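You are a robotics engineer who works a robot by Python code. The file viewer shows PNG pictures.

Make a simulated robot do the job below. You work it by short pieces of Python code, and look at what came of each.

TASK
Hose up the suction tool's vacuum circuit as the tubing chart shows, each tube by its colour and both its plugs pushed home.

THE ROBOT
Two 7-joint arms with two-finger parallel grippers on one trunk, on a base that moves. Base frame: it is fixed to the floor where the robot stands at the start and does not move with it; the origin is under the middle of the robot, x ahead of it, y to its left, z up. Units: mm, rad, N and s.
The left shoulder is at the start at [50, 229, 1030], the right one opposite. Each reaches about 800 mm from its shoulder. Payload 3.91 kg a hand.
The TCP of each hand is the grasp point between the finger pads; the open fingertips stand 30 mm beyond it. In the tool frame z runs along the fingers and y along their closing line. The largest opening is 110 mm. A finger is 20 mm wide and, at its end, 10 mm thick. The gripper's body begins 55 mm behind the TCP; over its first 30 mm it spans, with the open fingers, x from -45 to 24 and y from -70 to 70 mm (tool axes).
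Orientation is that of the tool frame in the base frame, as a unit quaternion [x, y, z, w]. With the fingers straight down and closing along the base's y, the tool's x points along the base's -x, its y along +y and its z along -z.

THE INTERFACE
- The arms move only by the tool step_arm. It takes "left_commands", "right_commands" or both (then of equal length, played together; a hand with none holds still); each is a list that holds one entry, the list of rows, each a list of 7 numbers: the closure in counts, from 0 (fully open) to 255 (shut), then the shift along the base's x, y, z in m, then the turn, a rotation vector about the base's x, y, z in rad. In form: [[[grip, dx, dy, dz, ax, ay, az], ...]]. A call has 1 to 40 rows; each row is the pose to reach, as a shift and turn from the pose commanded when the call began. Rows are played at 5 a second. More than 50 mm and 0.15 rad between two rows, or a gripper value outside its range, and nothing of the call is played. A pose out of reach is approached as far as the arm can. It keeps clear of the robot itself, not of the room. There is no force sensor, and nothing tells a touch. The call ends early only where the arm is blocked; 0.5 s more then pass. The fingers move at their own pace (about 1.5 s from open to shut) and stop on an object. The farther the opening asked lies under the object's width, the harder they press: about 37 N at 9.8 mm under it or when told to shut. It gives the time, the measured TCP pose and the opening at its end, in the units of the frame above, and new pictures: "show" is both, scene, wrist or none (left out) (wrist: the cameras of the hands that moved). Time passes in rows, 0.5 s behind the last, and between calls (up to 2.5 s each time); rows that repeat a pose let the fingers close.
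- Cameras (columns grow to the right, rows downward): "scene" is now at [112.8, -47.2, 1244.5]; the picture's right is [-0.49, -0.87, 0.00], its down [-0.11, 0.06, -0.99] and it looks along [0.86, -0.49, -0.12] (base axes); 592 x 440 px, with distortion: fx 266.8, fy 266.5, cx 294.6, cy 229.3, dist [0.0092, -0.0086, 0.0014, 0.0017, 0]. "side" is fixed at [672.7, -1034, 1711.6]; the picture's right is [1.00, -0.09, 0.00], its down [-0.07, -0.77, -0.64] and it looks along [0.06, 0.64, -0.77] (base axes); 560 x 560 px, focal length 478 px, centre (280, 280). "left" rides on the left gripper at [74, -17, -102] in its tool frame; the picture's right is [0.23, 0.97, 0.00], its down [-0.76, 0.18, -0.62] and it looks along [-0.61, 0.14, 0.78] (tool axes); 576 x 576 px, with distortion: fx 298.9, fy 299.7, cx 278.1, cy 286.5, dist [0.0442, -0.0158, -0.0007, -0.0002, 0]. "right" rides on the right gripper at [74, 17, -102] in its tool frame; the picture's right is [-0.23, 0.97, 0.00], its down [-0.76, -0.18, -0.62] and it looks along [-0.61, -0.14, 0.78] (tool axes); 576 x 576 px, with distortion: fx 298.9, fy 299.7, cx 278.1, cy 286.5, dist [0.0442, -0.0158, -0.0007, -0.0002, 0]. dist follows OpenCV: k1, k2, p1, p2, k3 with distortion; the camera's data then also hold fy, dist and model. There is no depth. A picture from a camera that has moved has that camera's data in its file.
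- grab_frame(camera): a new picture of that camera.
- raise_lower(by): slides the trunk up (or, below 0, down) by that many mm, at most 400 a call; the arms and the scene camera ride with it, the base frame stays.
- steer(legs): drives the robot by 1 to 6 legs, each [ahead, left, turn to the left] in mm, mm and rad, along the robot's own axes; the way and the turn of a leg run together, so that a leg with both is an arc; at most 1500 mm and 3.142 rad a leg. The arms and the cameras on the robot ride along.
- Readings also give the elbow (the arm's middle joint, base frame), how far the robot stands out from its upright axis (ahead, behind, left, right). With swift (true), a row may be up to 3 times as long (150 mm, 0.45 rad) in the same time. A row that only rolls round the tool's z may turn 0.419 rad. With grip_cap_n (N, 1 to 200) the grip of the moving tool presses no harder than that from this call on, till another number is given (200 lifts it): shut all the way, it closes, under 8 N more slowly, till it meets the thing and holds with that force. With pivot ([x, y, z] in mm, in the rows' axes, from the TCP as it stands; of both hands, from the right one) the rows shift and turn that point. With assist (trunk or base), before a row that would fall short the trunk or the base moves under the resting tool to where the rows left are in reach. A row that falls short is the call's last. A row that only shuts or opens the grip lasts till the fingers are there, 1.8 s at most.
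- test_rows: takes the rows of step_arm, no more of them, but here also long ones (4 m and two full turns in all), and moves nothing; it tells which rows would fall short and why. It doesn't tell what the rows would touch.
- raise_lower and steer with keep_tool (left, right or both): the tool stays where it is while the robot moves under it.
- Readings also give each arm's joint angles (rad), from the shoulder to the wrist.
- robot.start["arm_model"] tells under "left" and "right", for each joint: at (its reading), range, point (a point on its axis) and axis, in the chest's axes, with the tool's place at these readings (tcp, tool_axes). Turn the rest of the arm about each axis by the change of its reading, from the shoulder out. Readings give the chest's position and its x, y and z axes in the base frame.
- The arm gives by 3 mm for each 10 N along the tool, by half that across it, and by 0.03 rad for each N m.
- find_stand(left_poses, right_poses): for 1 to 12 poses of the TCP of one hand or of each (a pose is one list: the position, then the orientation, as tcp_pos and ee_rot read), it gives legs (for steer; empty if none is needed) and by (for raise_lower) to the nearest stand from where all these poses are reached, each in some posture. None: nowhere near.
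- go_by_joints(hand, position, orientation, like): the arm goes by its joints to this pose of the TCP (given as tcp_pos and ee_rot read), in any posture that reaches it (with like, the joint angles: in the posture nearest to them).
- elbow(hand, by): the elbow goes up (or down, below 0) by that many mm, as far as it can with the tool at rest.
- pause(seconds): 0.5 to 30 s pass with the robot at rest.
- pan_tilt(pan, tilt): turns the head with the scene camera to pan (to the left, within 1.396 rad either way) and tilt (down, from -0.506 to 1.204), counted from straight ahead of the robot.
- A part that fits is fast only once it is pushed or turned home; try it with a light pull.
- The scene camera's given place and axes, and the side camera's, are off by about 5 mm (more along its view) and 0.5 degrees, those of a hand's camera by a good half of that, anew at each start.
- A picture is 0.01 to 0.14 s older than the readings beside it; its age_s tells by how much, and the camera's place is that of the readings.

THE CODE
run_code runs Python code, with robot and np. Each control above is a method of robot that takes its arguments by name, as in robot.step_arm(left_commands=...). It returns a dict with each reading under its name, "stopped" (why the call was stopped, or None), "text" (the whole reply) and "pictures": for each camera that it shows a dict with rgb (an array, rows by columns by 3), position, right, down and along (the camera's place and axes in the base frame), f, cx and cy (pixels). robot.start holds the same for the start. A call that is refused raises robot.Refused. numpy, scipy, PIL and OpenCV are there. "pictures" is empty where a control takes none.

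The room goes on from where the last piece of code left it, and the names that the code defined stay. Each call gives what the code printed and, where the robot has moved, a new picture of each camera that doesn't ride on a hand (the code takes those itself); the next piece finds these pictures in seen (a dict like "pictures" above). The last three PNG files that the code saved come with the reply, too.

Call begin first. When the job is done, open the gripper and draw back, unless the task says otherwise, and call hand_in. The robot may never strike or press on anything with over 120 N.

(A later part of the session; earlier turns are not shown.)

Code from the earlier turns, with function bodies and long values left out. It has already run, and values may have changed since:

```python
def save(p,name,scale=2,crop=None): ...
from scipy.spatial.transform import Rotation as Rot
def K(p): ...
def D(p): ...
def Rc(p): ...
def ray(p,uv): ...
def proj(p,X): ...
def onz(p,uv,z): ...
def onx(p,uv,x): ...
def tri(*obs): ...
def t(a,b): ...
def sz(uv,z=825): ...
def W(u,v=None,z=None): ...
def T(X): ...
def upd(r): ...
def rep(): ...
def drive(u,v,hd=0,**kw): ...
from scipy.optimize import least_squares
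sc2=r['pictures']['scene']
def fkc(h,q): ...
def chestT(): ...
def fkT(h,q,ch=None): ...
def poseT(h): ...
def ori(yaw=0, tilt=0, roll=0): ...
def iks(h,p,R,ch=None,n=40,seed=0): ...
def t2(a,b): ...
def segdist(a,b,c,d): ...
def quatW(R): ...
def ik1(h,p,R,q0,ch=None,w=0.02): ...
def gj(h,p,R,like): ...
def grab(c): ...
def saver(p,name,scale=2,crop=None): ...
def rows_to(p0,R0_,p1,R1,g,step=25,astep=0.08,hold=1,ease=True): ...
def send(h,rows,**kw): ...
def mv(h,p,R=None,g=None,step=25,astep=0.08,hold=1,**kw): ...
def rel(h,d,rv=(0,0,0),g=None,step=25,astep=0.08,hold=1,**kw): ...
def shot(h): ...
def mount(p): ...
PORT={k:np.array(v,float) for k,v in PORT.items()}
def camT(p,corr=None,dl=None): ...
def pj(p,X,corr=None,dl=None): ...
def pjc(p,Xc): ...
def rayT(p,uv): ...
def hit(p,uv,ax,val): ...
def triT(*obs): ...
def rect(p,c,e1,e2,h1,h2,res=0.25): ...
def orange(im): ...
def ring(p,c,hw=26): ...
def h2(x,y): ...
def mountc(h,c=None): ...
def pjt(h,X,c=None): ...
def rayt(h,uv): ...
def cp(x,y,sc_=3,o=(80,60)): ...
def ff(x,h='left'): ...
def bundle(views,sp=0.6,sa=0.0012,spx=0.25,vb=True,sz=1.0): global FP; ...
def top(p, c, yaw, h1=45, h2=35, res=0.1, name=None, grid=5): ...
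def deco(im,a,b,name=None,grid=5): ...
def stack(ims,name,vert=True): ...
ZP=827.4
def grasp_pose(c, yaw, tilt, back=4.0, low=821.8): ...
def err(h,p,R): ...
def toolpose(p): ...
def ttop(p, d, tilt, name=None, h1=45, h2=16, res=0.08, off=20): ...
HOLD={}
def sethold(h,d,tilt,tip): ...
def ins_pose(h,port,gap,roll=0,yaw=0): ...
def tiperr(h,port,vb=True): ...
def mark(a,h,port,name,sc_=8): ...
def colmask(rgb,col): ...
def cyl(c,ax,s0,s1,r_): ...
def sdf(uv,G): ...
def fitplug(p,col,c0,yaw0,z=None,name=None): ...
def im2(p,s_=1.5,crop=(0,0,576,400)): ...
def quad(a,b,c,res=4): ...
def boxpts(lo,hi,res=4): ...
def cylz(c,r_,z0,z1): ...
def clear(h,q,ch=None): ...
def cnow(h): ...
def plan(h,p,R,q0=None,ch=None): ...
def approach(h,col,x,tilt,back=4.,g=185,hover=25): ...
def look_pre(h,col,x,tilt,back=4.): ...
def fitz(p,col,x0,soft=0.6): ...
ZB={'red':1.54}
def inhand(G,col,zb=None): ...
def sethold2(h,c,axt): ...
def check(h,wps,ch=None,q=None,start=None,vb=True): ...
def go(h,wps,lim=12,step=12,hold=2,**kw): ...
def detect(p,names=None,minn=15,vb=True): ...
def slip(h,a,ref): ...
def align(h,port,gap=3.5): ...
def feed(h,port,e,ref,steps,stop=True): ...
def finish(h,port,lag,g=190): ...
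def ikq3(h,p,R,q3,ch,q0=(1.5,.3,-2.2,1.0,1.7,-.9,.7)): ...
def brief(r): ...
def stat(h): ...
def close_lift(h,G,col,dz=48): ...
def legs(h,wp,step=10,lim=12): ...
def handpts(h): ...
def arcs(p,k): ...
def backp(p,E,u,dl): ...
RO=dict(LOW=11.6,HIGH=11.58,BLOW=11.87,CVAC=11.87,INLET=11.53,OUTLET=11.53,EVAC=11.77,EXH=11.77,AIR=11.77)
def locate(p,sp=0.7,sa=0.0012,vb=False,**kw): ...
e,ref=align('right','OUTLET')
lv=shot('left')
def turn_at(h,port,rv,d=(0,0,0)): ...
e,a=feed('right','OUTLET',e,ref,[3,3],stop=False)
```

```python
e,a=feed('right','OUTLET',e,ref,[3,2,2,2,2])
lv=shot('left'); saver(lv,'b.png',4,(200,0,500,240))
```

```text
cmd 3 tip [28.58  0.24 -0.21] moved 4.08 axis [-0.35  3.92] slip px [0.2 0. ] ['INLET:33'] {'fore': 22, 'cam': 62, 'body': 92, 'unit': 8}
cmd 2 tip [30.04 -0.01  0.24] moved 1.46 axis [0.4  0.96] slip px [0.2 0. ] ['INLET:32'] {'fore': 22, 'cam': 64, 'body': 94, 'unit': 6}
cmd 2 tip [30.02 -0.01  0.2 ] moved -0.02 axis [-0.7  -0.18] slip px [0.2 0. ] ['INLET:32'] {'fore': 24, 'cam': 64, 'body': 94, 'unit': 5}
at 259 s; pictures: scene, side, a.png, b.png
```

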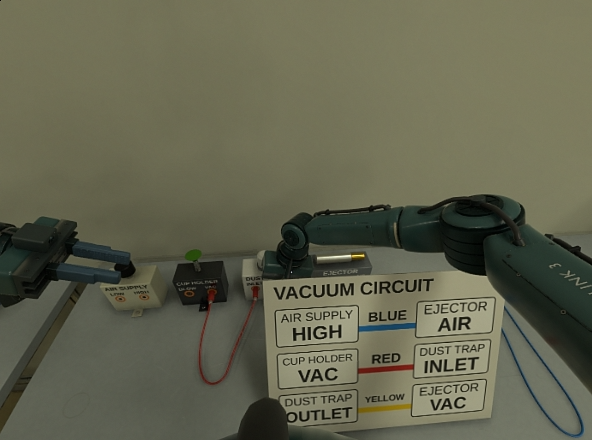

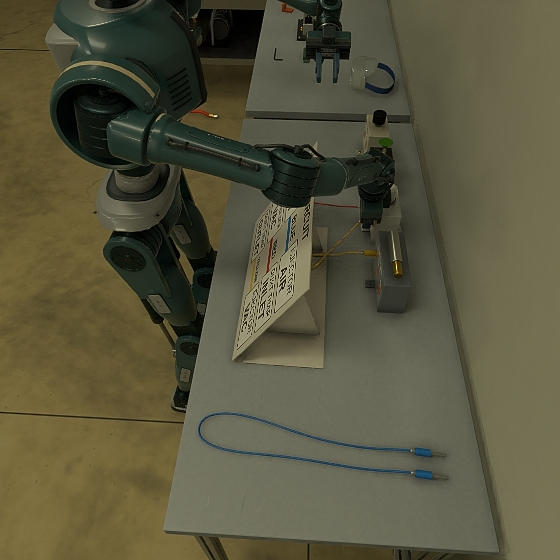

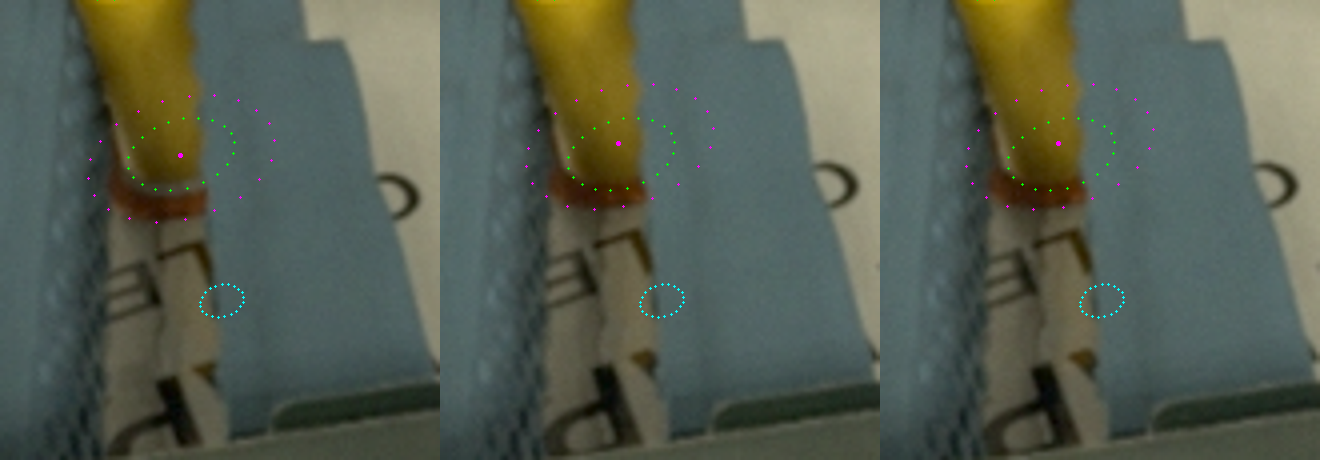

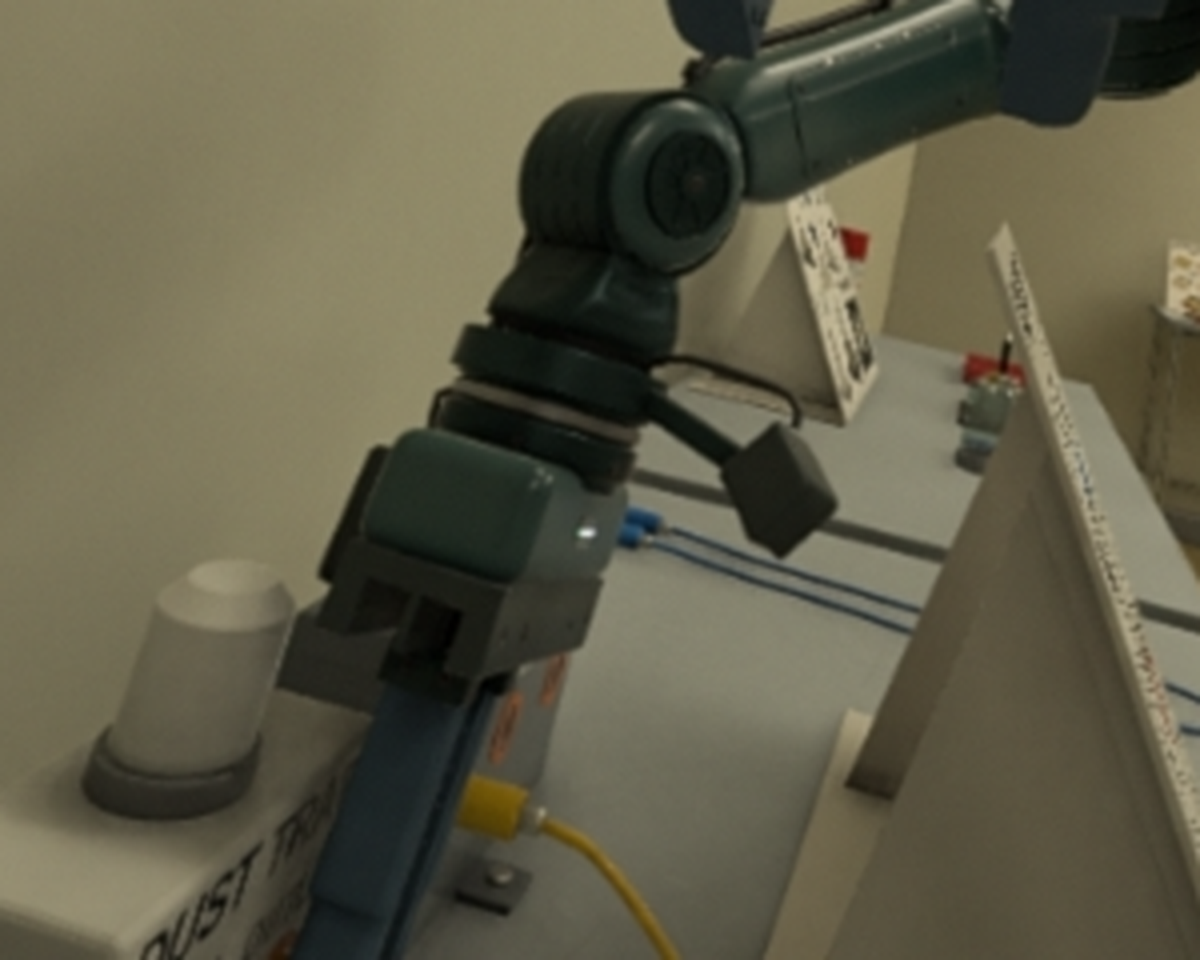

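```python
a=finish('right','OUTLET',7.3)
t_,R=poseT('right')
ok=legs('right',[(t_-38*R[:,2]+[-10,0,0],R),([960,-85,936],ori(0.3,0.0,0.05))])
b=shot('right'); save(b,'b.png',2)
if ok: ok=legs('right',[([962,-250,938],ori(0.3,0)),([985,-350,990],ori(0.3,0)),([985,-380,1130],ori(0.1,0.0))],step=15)
```

```text
push [30.05  0.05  0.15]
pull [30.24  0.18  0.05]
open [28.88 -0.06  1.52] 28.4
path {'fore': 34, 'cam': 33, 'body': 70, 'unit': 15} 0
now {'fore': 44, 'cam': 33, 'body': 69, 'unit': 21} [1.461, 0.298, -1.93, 1.312, 1.663, -0.927, 0.99]
path {'fore': 48, 'cam': 31, 'body': 73, 'unit': 18} 0
now {'fore': 59, 'cam': 31, 'body': 78, 'unit': 18} [1.517, 0.278, -1.984, 1.281, 1.686, -1.11, 0.681]
path {'fore': 57, 'cam': 32, 'body': 78, 'unit': 16} 0
now {'fore': 58, 'cam': 37, 'body': 84, 'unit': 14} [1.59, 0.646, -2.068, 1.415, 1.677, -1.091, 0.438]
path {'fore': 65, 'cam': 35, 'body': 88, 'unit': 16} 0
now {'fore': 93, 'cam': 45, 'body': 105, 'unit': 67} [1.649, 0.815, -2.009, 1.312, 1.724, -1.216, 0.159]
path {'fore': 107, 'cam': 52, 'body': 105, 'unit': 83} 0
now {'fore': 190, 'cam': 142, 'body': 141, 'unit': 127} [1.906, 0.855, -1.974, 1.283, 1.822, -1.496, 0.274]
at 273 s; pictures: scene, side, a.png, b.png
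```

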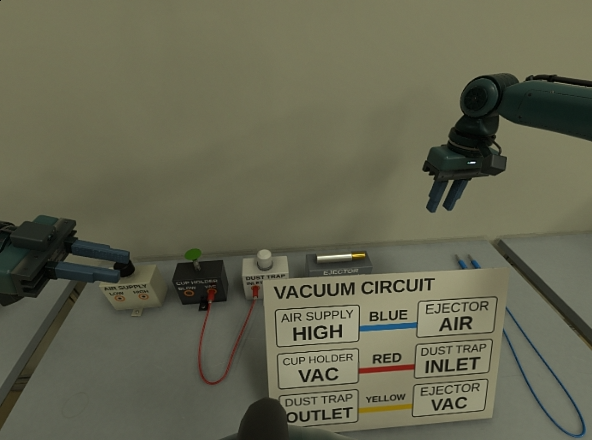

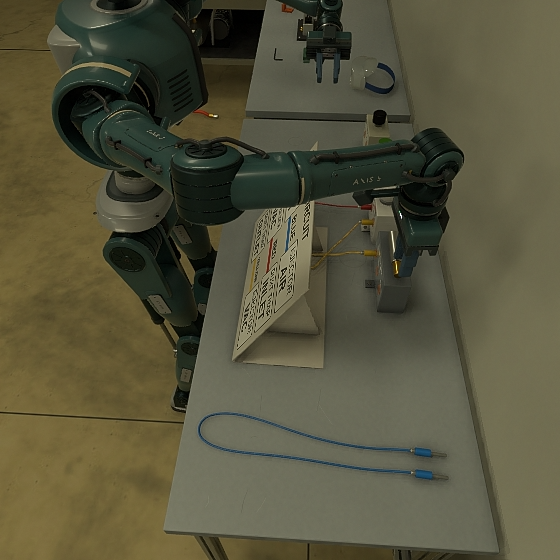

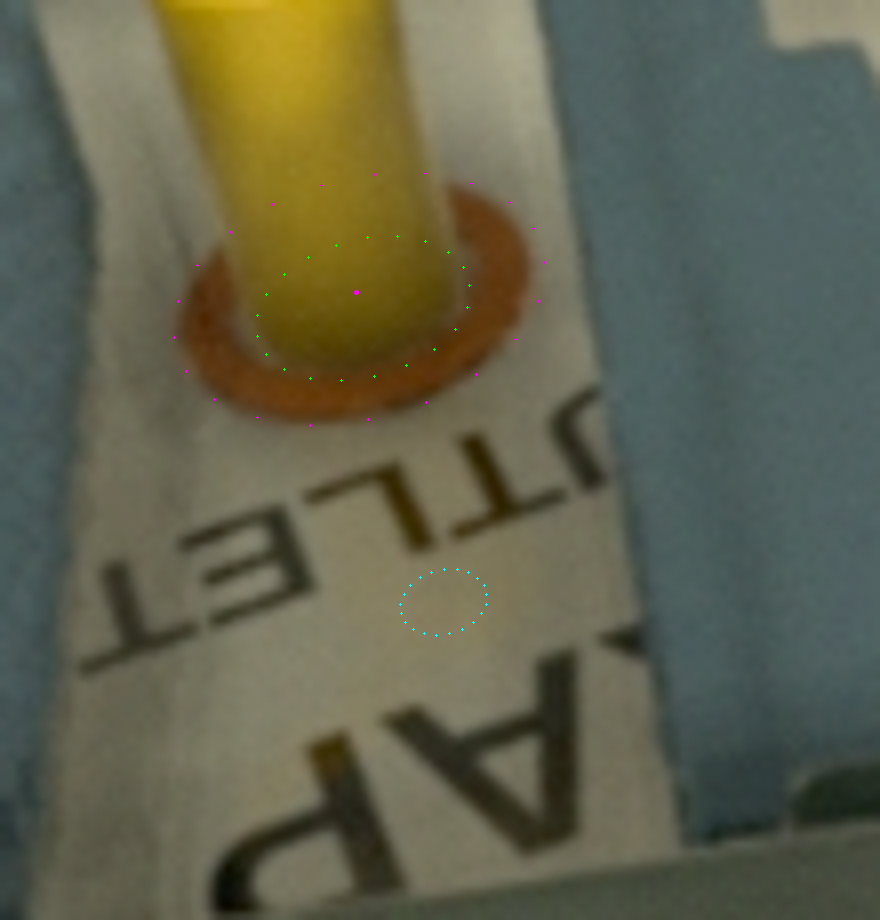

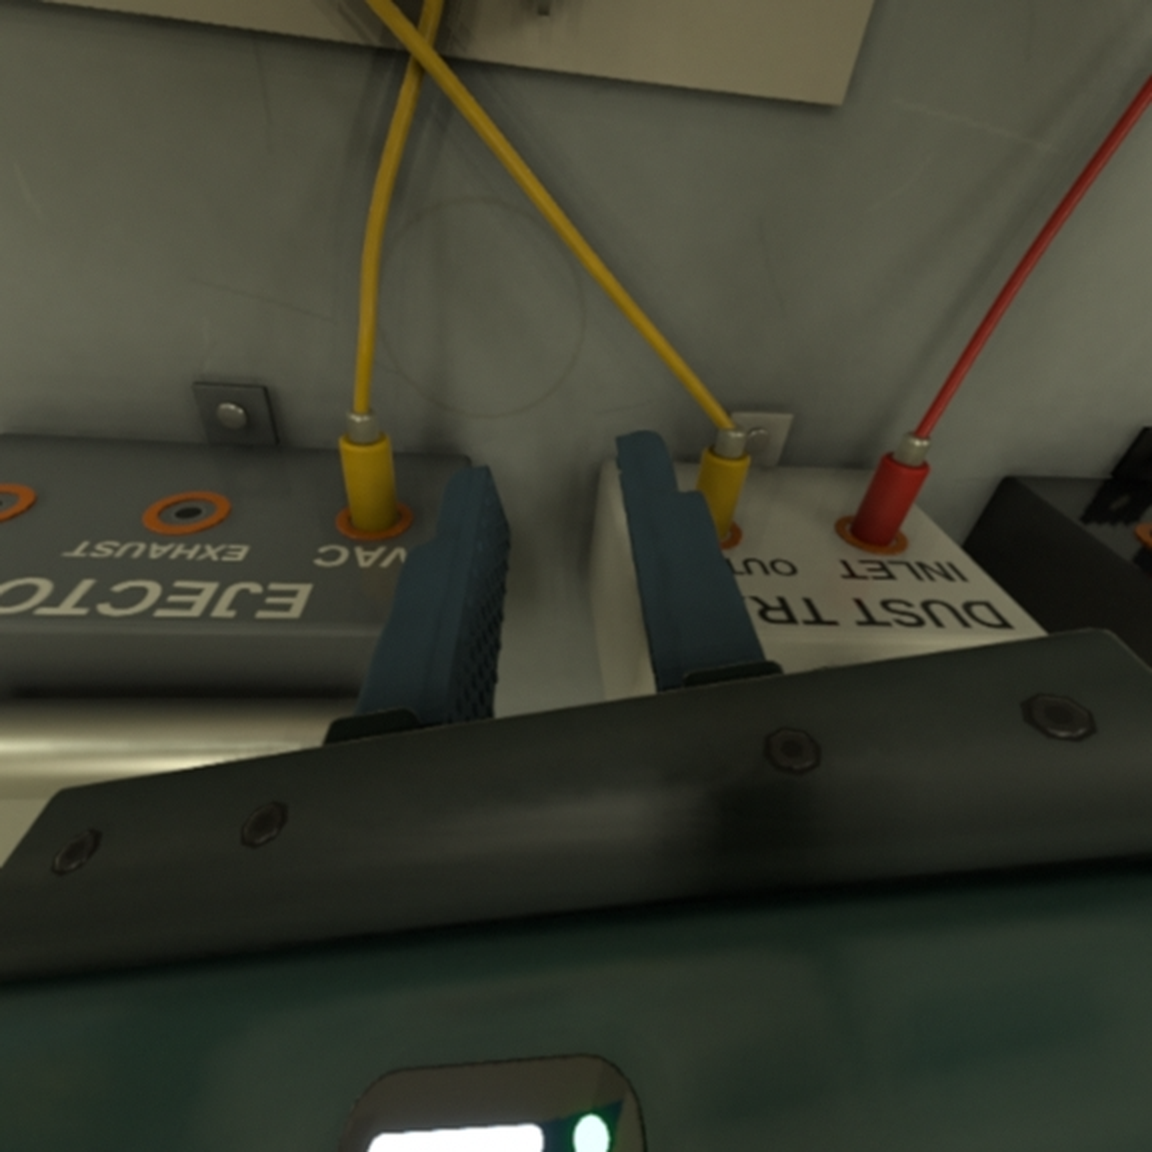

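```python
go('left',[([830,330,1260],ori(0,.25))],step=25,astep=0.1)
mv('right',[960,-290,1190],ori(0,0.1))
for uv in((333,945),(1165,945),(215,915),(1232,945)):
    o,d=ray(sc2,np.array(uv)/2.5); o=T(o);d=T(d); print([ (o+d*(u-o[0])/d[0]).round() for u in(640,670)])
r=drive(446,-320); rep()
```

```text
path {'fore': 385, 'cam': 359, 'body': 213, 'unit': 187} 0
now {'fore': 441, 'cam': 401, 'body': 336, 'unit': 306} [2.039, 1.319, -1.471, 2.028, 1.756, -1.827, 0.738]
[array([640., 474., 713.]), array([670., 513., 645.])]
[array([ 640., -382.,  710.]), array([ 670., -424.,  642.])]
[array([640., 566., 776.]), array([670., 614., 714.])]
[array([ 640., -452.,  710.]), array([ 670., -500.,  641.])]
left T [ 831.63   24.8  1260.6 ] gap 28.5 q [2.037, 1.321, -1.473, 2.03, 1.754, -1.824, 0.737] elb [ 579.39  205.79 1313.5 ]
right T [ 960.73 -594.23 1192.1 ] gap 28.4 q [2.059, 0.834, -1.922, 1.559, 1.827, -1.52, 0.667] elb [ 695.96 -763.93 1365.  ]
base [ 449.97 -322.47] 0.003 chest [ 446.52 -318.34 1267.2 ] out [554.0, 295.0, 587.0, 517.0] trunk [-488.0, 15.0] t 282.3
at 282 s; pictures: scene, side
```

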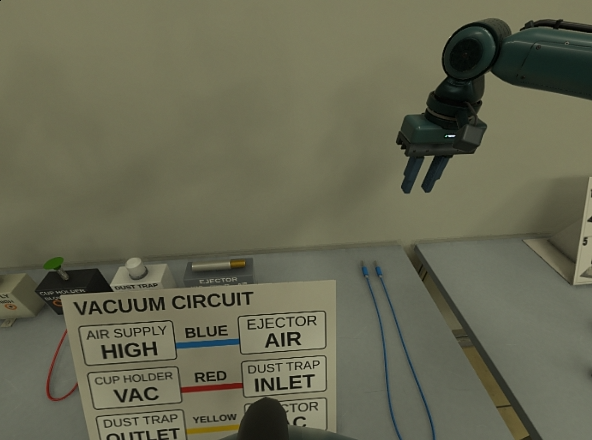

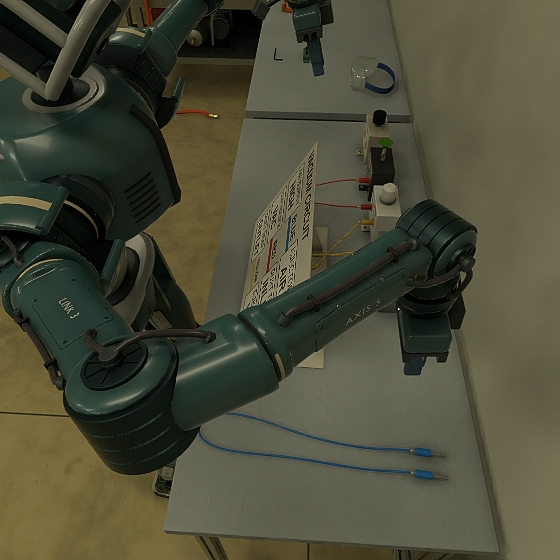

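```python
pg,Rg,d=grasp_pose([1055,-591.5],0,0.1,3); print(plan('right',pg,Rg,[1.4,.3,-2.1,.8,1.9,-1,.4]))
go('right',[([1015,-600,935],ori(0,0.1))],step=18,hold=3); stat('right')
b=shot('right'); save(b,'b.png',2)
b1=fitplug(b,'blue',[1055,-591.5],0,name='a.png'); b2=fitplug(b,'blue',[1052,-632],0); print(b1,b2,fitz(b,'blue',b1))
```

```text
(array([ 1.36,  0.4 , -2.11,  0.76,  1.88, -0.91,  0.33]), np.float64(0.0), {'fore': 167, 'cam': 207, 'body': 234, 'unit': 75})
path {'fore': 194, 'cam': 150, 'body': 168, 'unit': 110} 0
now {'fore': 196, 'cam': 169, 'body': 196, 'unit': 107} [1.534, 0.646, -2.026, 1.201, 1.665, -1.031, 0.548]
[1018.21 -602.04  934.3 ] q [1.534, 0.646, -2.026, 1.201, 1.665, -1.031, 0.548] chest z 1269.2 {'fore': 196, 'cam': 169, 'body': 196, 'unit': 107}
[1053.99 -590.17   -0.09] [1050.69 -629.94   -0.08] [1060.78 -590.58   -0.1   817.21]
at 286 s; pictures: scene, side, b.png, a.png
```

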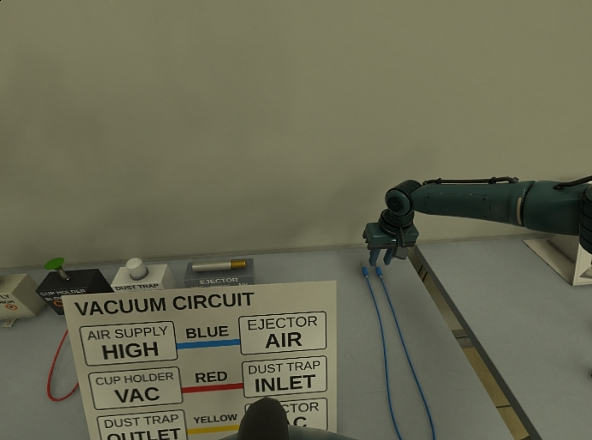

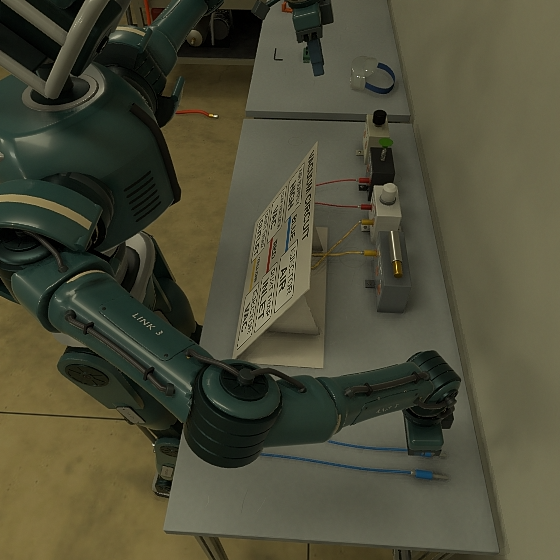

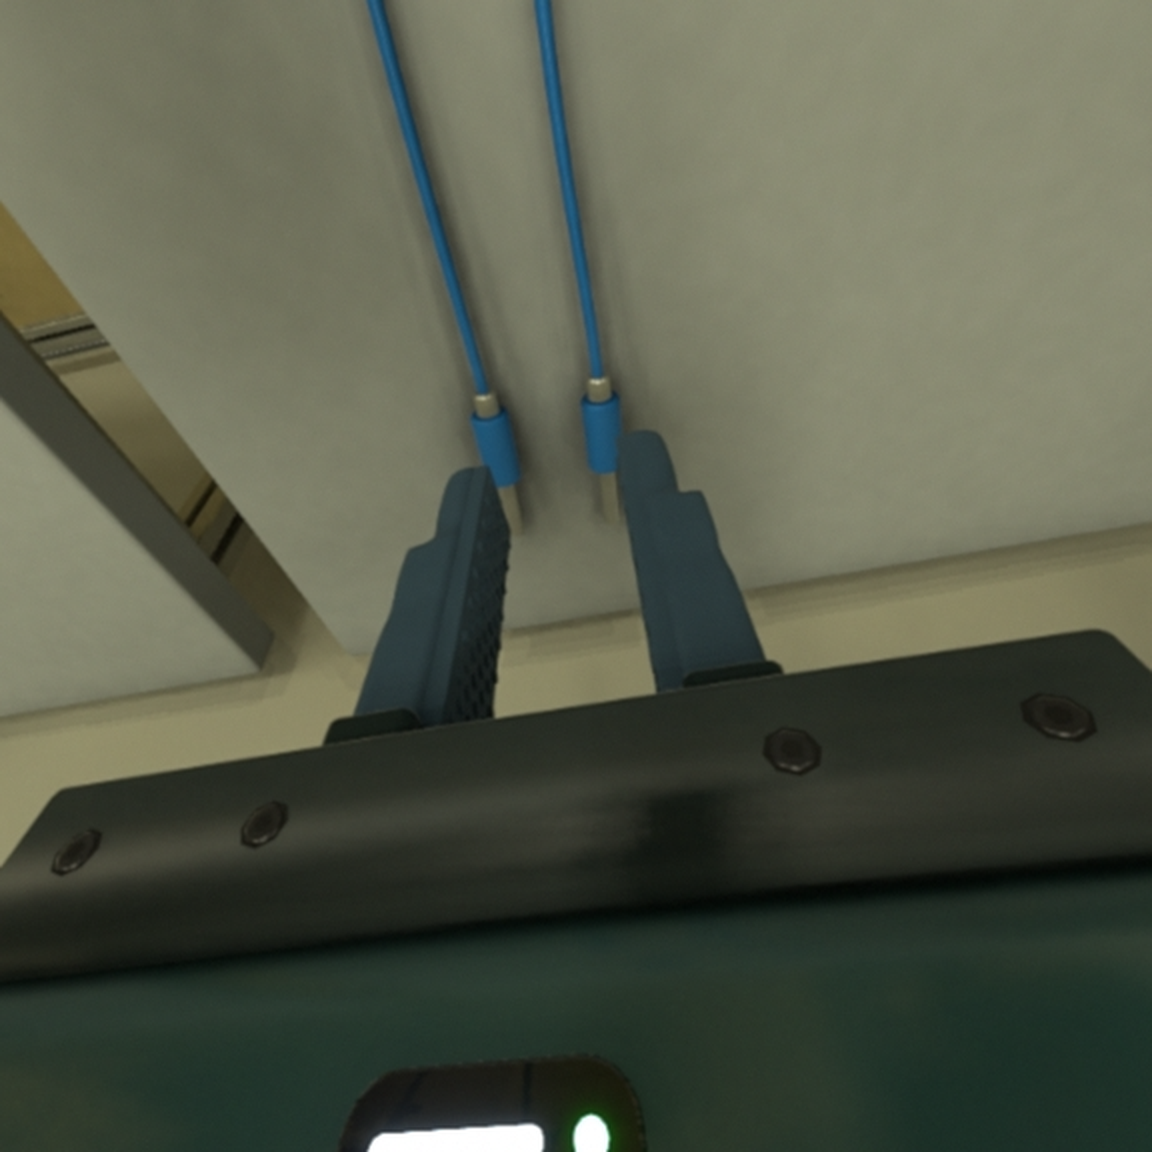

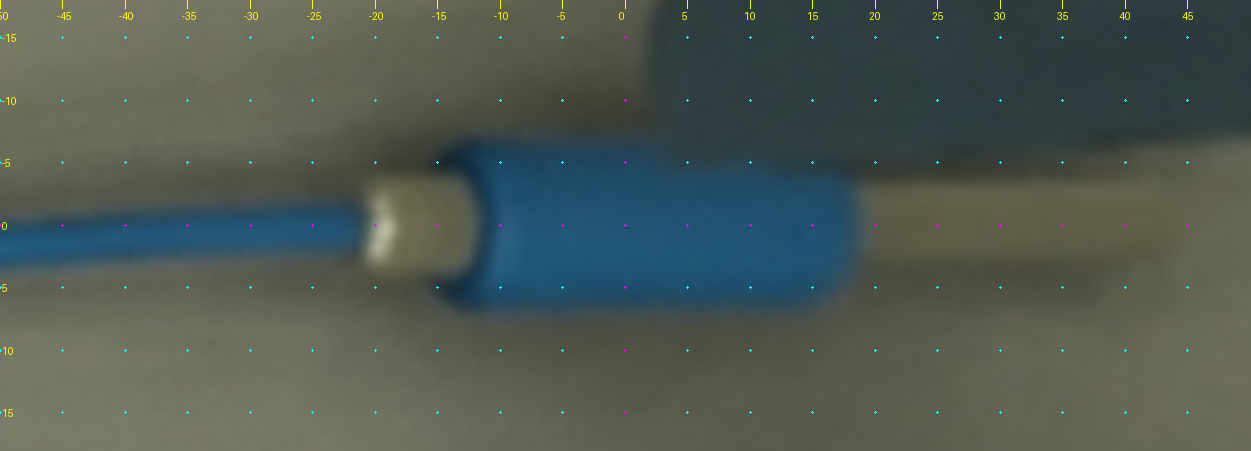

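```python
G=approach('right','blue',[b1[0],b1[1],-0.07],0.08,3.); stat('right')
print(fitz(G['a'],'blue',G['x']))
ttop(G['a'],G['d'],0.08,'a.png'); save(G['a'],'b.png',2)
```

```text
plug [1054.13 -591.26   -0.09] corr [  5.34  -3.23 -26.35] [ -0.22  -5.45 -12.97] {'fore': 174, 'cam': 189, 'body': 222, 'unit': 77}
in tool: centre [-1.29 -0.61 25.96] axis [-996.66   -0.22   81.66] | to go [-1.65 -0.45 -0.71] reading z err 0.54 rings 0
[1051.48 -589.19  853.  ] q [1.293, 0.393, -1.936, 0.7, 1.735, -0.995, 0.405] chest z 1269.2 {'fore': 163, 'cam': 204, 'body': 235, 'unit': 71}
[1057.47 -591.9    -0.08  822.3 ]
at 289 s; pictures: scene, side, a.png, b.png
```

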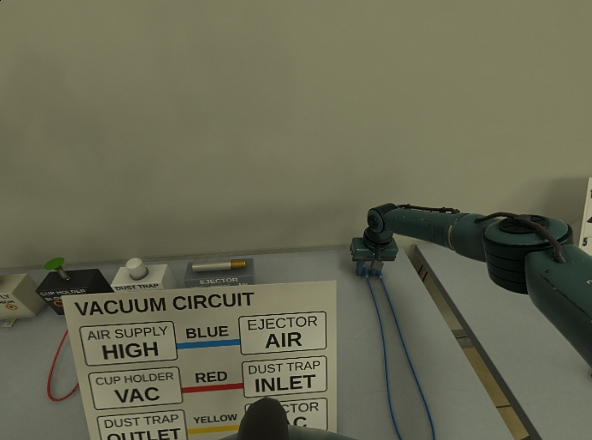

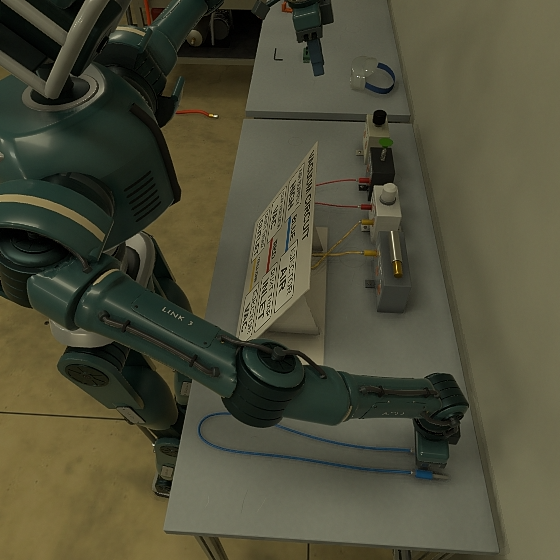

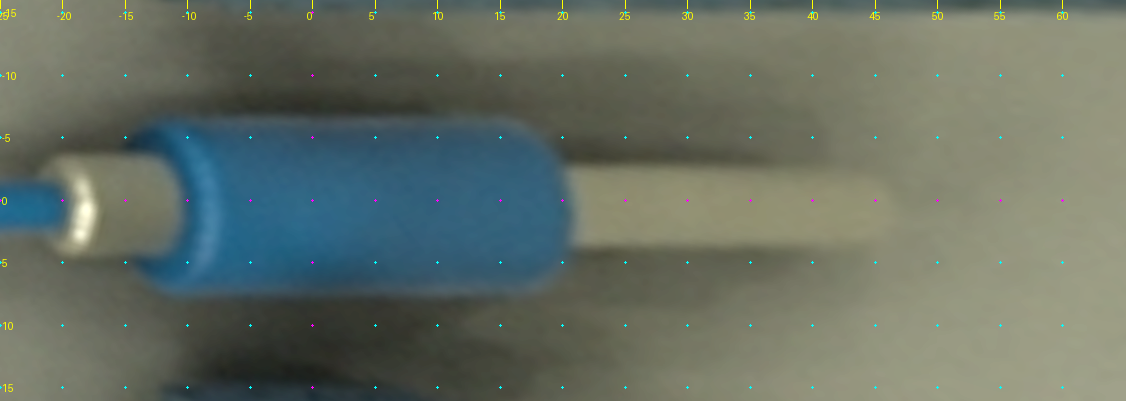

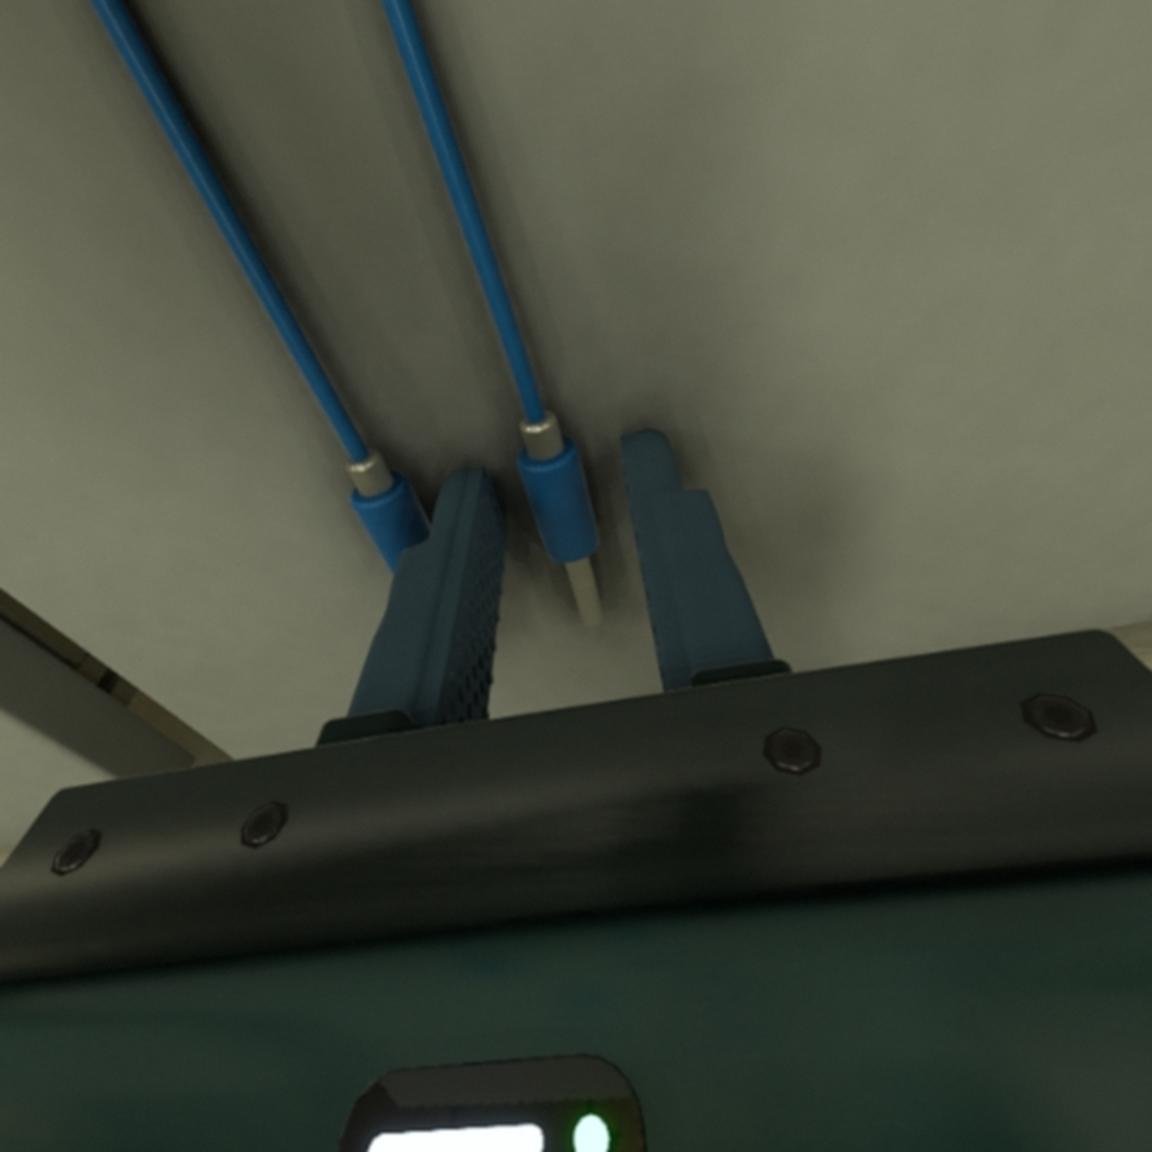

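```python
def zb_est(Gs,col):
    bs=[]
    for g_ in Gs:
        a=g_['a']; zf=fitz(a,col,g_['x'])[3]; t_,R=toolpose(a)
        bs+= [ZP-zf, ZP-zf-(a['tcp'][2]-t_[2])]
    print('bias samples',np.array(bs)); return float(np.mean(bs))
G0=G
rel('right',[-1.3,-0.4,-0.5],hold=3)
G=look_pre('right','blue',G['x'],0.08,3.)
ZB['blue']=zb_est([G0,G],'blue')
print(inhand(G0,'blue')[0],inhand(G,'blue')[0])
```

```text
in tool: centre [-1.97  0.09 25.61] axis [-996.57    1.34   82.75] | to go [-0.91  0.19 -0.3 ] reading z err 0.34 rings 0
bias samples [5.1  5.27 5.79 5.76]
[-0.99 -0.56 25.55] [-2.27  0.04 25.95]
at 290 s; pictures: scene, side
```

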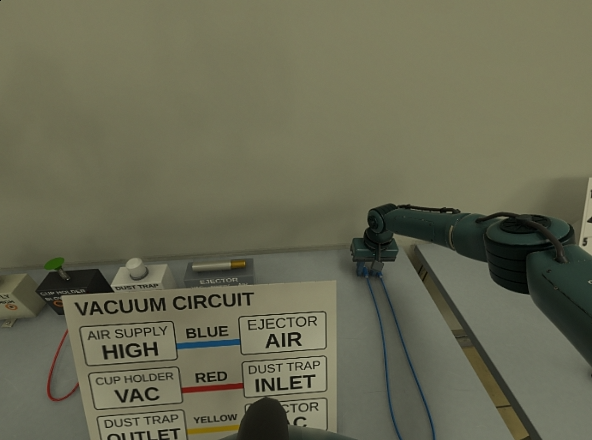

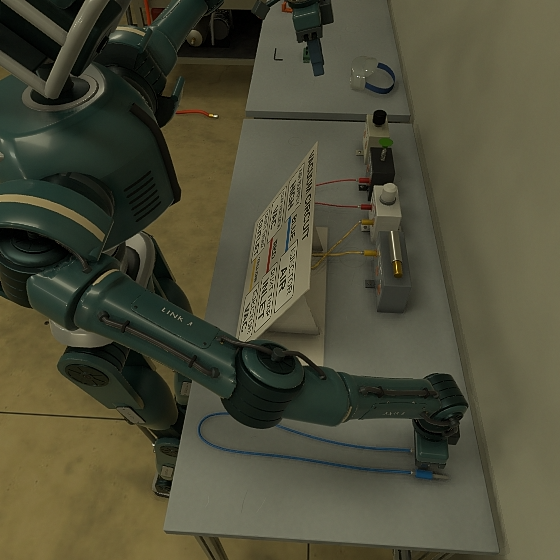

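```python
ZB['blue']=5.8
b=close_lift('right',G,'blue',62)
tl=HOLD['right']['tilt']
rel('right',[-10,0,0],[0,0,0.2],hold=1)
r=drive(446,-180); rep(); stat('right')
p,R=ins_pose('right','AIR',8,0.0)
wp=[([1000,-380,915],ori(0.55,tl)),([945,-295,908],ori(0.4,tl)),(p,R)]
print(check('right',wp)); print(plan('right',*ins_pose('right','AIR',-30.3),[1.5,0.1,-2.05,1.1,1.8,-1,1]))
```

```text
hold d 25.44 tilt 0.0828 tip 45.08 y 0.09
12.6
[]
12.6
[1050.26 -591.9   913.3 ] q [1.447, 0.494, -1.979, 0.916, 1.733, -1.061, 0.503] chest z 1268.7 {'fore': 188, 'cam': 182, 'body': 223, 'unit': 70}
left T [ 826.17  168.57 1260.  ] gap 28.5 q [2.035, 1.321, -1.473, 2.03, 1.754, -1.822, 0.737] elb [ 577.15  348.31 1312.7 ]
right T [1037.21 -448.76  914.1 ] gap 12.6 q [1.45, 0.539, -1.963, 0.995, 1.709, -1.054, 0.342] elb [ 764.07 -550.75 1228.1 ]
base [ 438.72 -173.1 ] 0.001 chest [ 442.7  -176.04 1268.8 ] out [635.0, 295.0, 587.0, 441.0] trunk [-488.0, 15.0] t 296.8
[1037.21 -448.76  914.1 ] q [1.45, 0.539, -1.963, 0.995, 1.709, -1.054, 0.342] chest z 1268.8 {'fore': 78, 'cam': 116, 'body': 152, 'unit': 85}
 to [1000. -380.  915.] {'fore': 54, 'cam': 83, 'body': 114, 'unit': 70} q [ 1.48  0.53 -1.98  1.23  1.64 -1.03  0.16] e 0.0
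 to [ 945. -295.  908.] {'fore': 28, 'cam': 34, 'body': 59, 'unit': 38} q [ 1.5   0.44 -2.03  1.46  1.5  -1.01  0.67] e 0.0
 to [ 938.74 -246.09  895.99] {'fore': 18, 'cam': 32, 'body': 57, 'unit': 37} q [ 1.46  0.29 -2.02  1.39  1.46 -1.05  1.17] e 0.0
({'fore': 18, 'cam': 32, 'body': 57, 'unit': 37}, 0)
(array([ 1.52,  0.18, -2.15,  1.19,  1.68, -0.96,  1.01]), np.float64(0.0), {'fore': 41, 'cam': 66, 'body': 91, 'unit': 6})
at 297 s; pictures: scene, side, a.png
```

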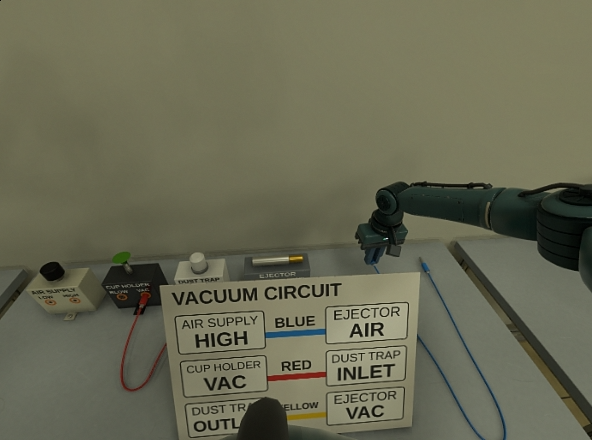

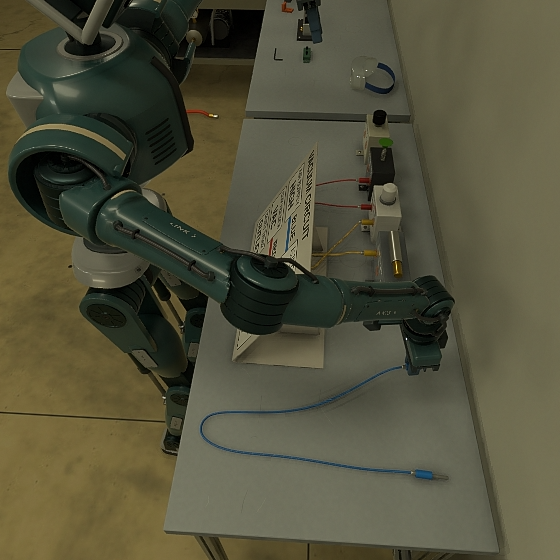

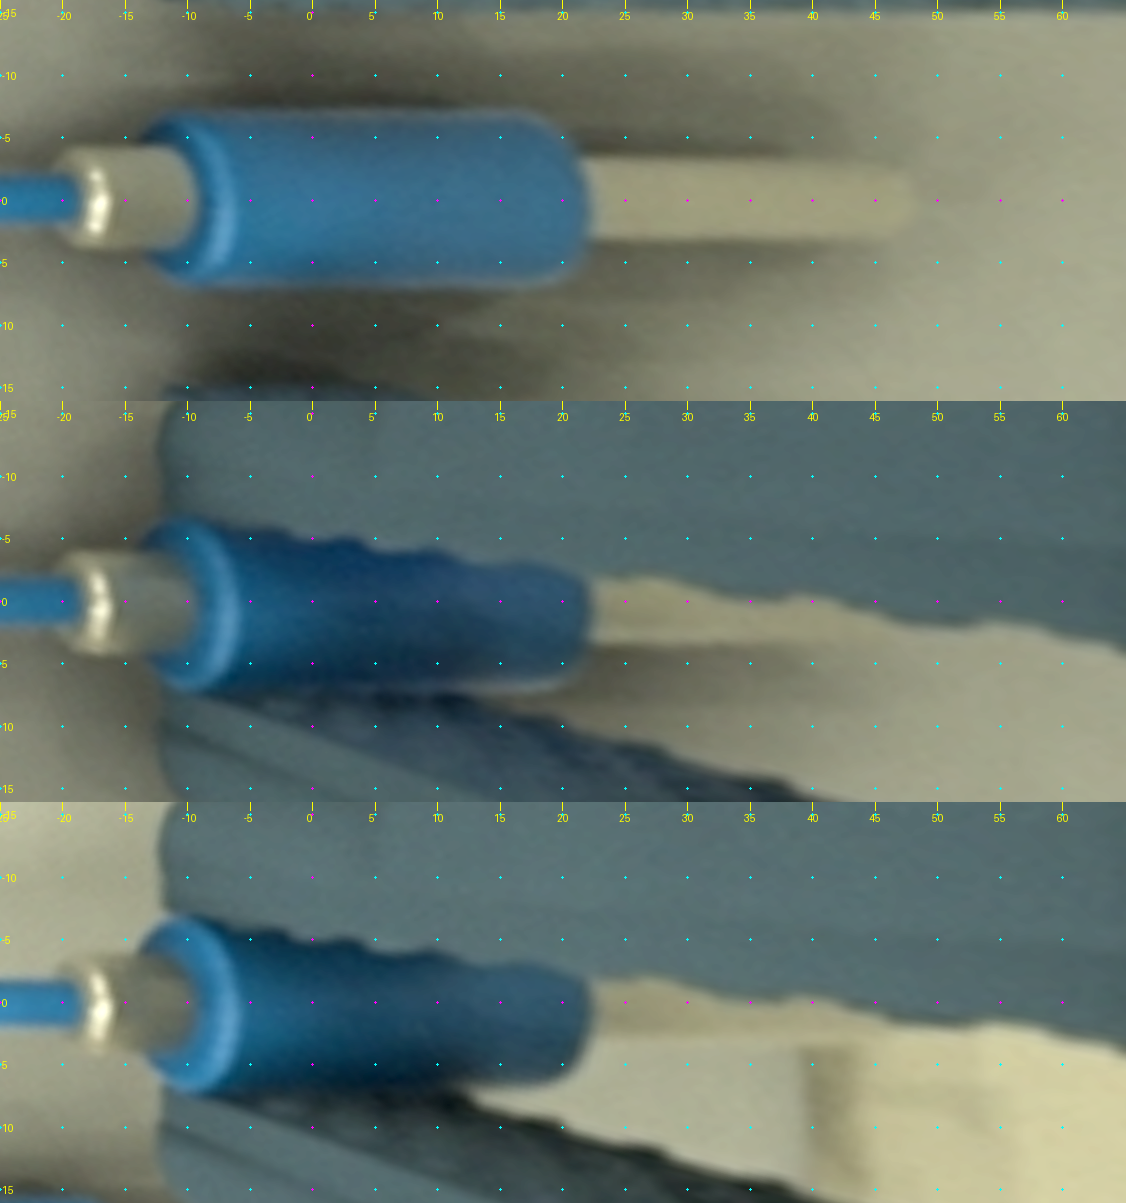

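```python
sethold('right',HOLD['right']['d'],tl,45.7)
p,R=ins_pose('right','AIR',8,0.0); wp[-1]=(p,R)
if legs('right',wp,lim=10):
    e,ax,a=tiperr('right','AIR'); mark(a,'right','AIR','a.png'); save(a,'b.png',2)
```

```text
path {'fore': 54, 'cam': 83, 'body': 114, 'unit': 70} 0
now {'fore': 52, 'cam': 83, 'body': 113, 'unit': 68} [1.466, 0.539, -1.958, 1.243, 1.607, -1.04, 0.171]
path {'fore': 27, 'cam': 34, 'body': 59, 'unit': 38} 0
now {'fore': 27, 'cam': 33, 'body': 59, 'unit': 43} [1.492, 0.443, -2.018, 1.464, 1.491, -1.019, 0.67]
path {'fore': 17, 'cam': 32, 'body': 57, 'unit': 38} 0
now {'fore': 18, 'cam': 33, 'body': 58, 'unit': 37} [1.468, 0.291, -2.021, 1.395, 1.466, -1.049, 1.171]
arcs ['EXH:48', 'AIR:17'] dl [ 0.04 -0.1   1.19] [ 0.06 -0.26  0.01] rms mm 0.11
tip-port [-7.22  0.9   0.16] axis mrad [ 3.58 -1.08] by reading [-6.48  0.75 -1.12]
at 303 s; pictures: scene, side, a.png, b.png
```

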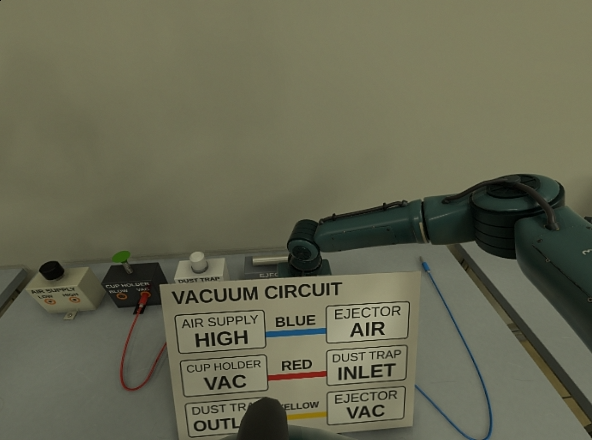

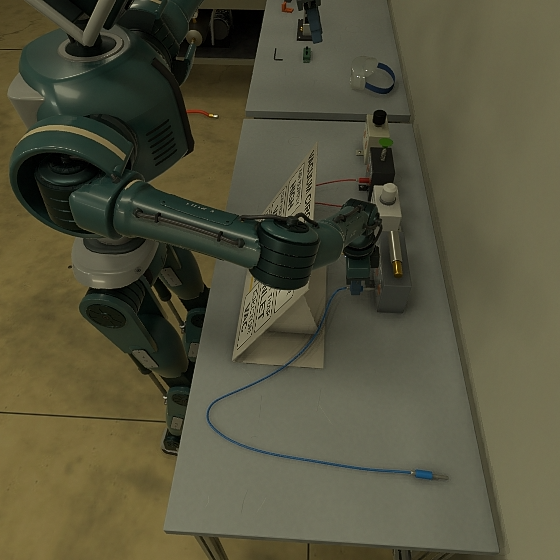

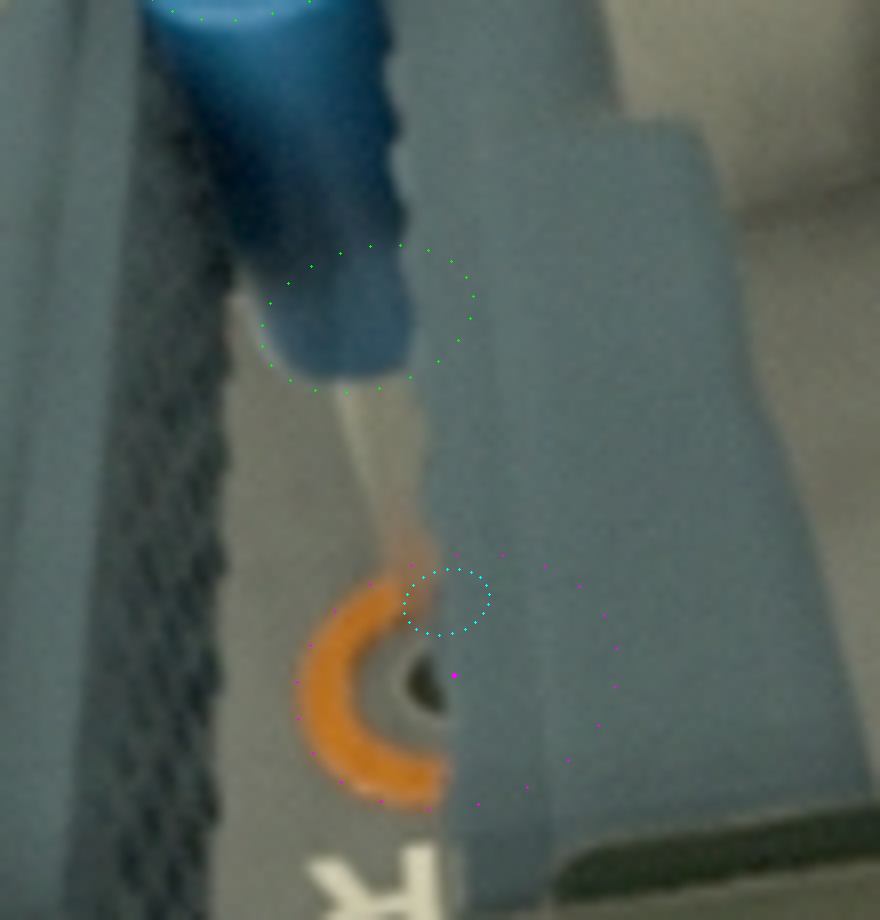

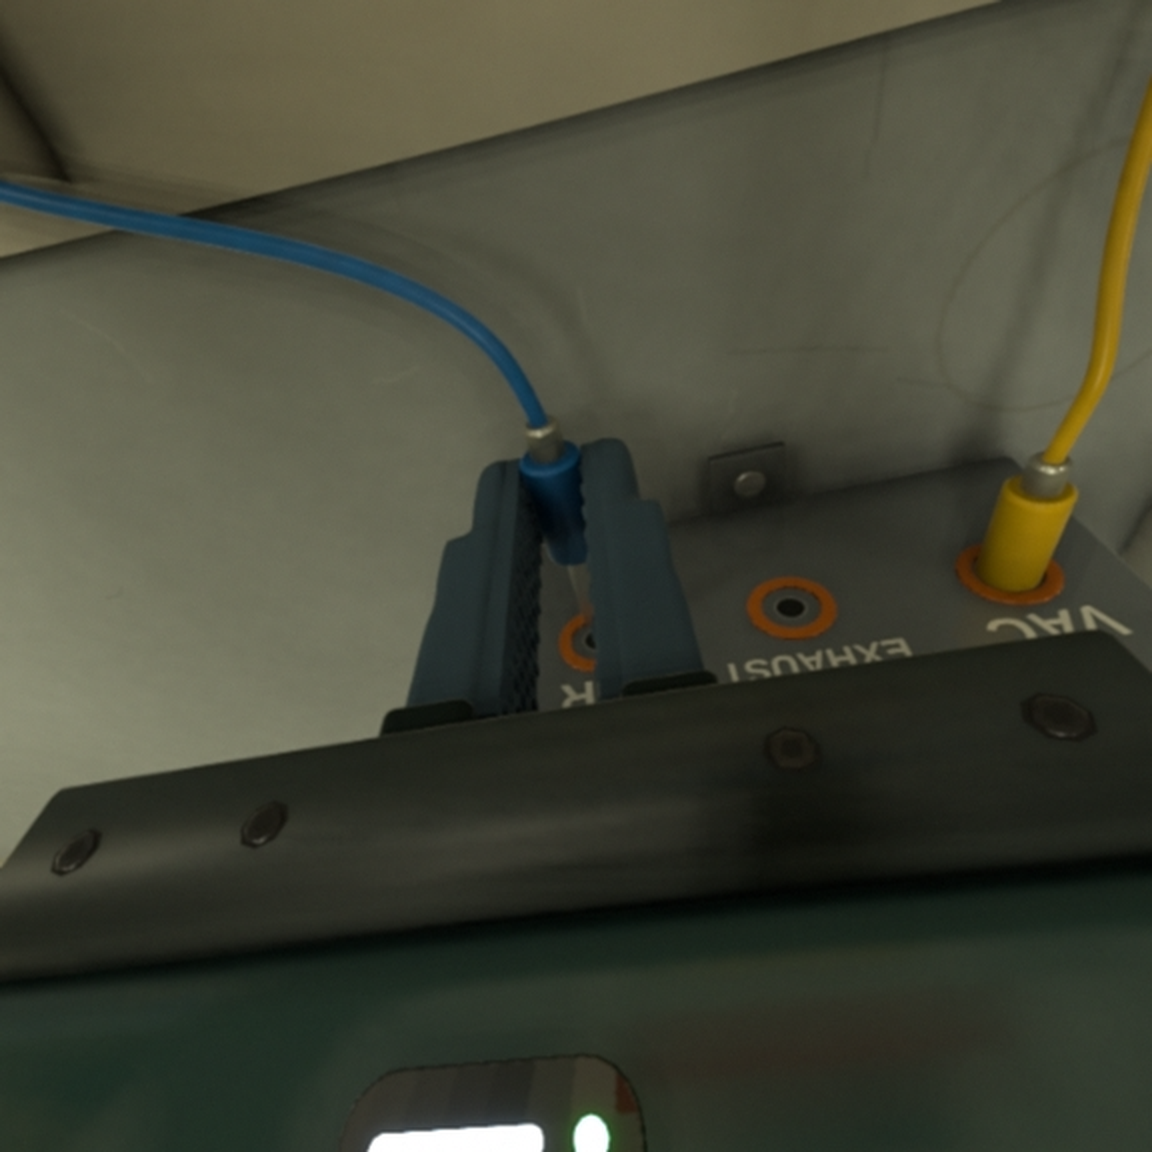

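```python
e,ref=align('right','AIR'); cmd0=e[0]
e,a=feed('right','AIR',e,ref,[7,4])
```

```text
align [-7.24  0.89  0.2 ] ['EXH:48', 'AIR:17']
align [-3.97  0.51 -0.  ] ['EXH:48', 'AIR:17']
align [-4.01  0.46  0.16] ['EXH:48', 'AIR:17']
align [-4.    0.43  0.12] ['EXH:48', 'AIR:17']
cmd 7 tip [ 2.84 -0.49  0.09] moved 6.84 axis [ 6.82 -1.42] slip px [0. 0.] ['EXH:48', 'AIR:17'] {'fore': 22, 'cam': 42, 'body': 67, 'unit': 28}
cmd 4 tip [7.2 0.1 0.1] moved 4.36 axis [ 1.23 -0.63] slip px [0. 0.] ['EXH:48', 'AIR:17'] {'fore': 23, 'cam': 45, 'body': 70, 'unit': 25}
at 309 s; pictures: scene, side, a.png
```

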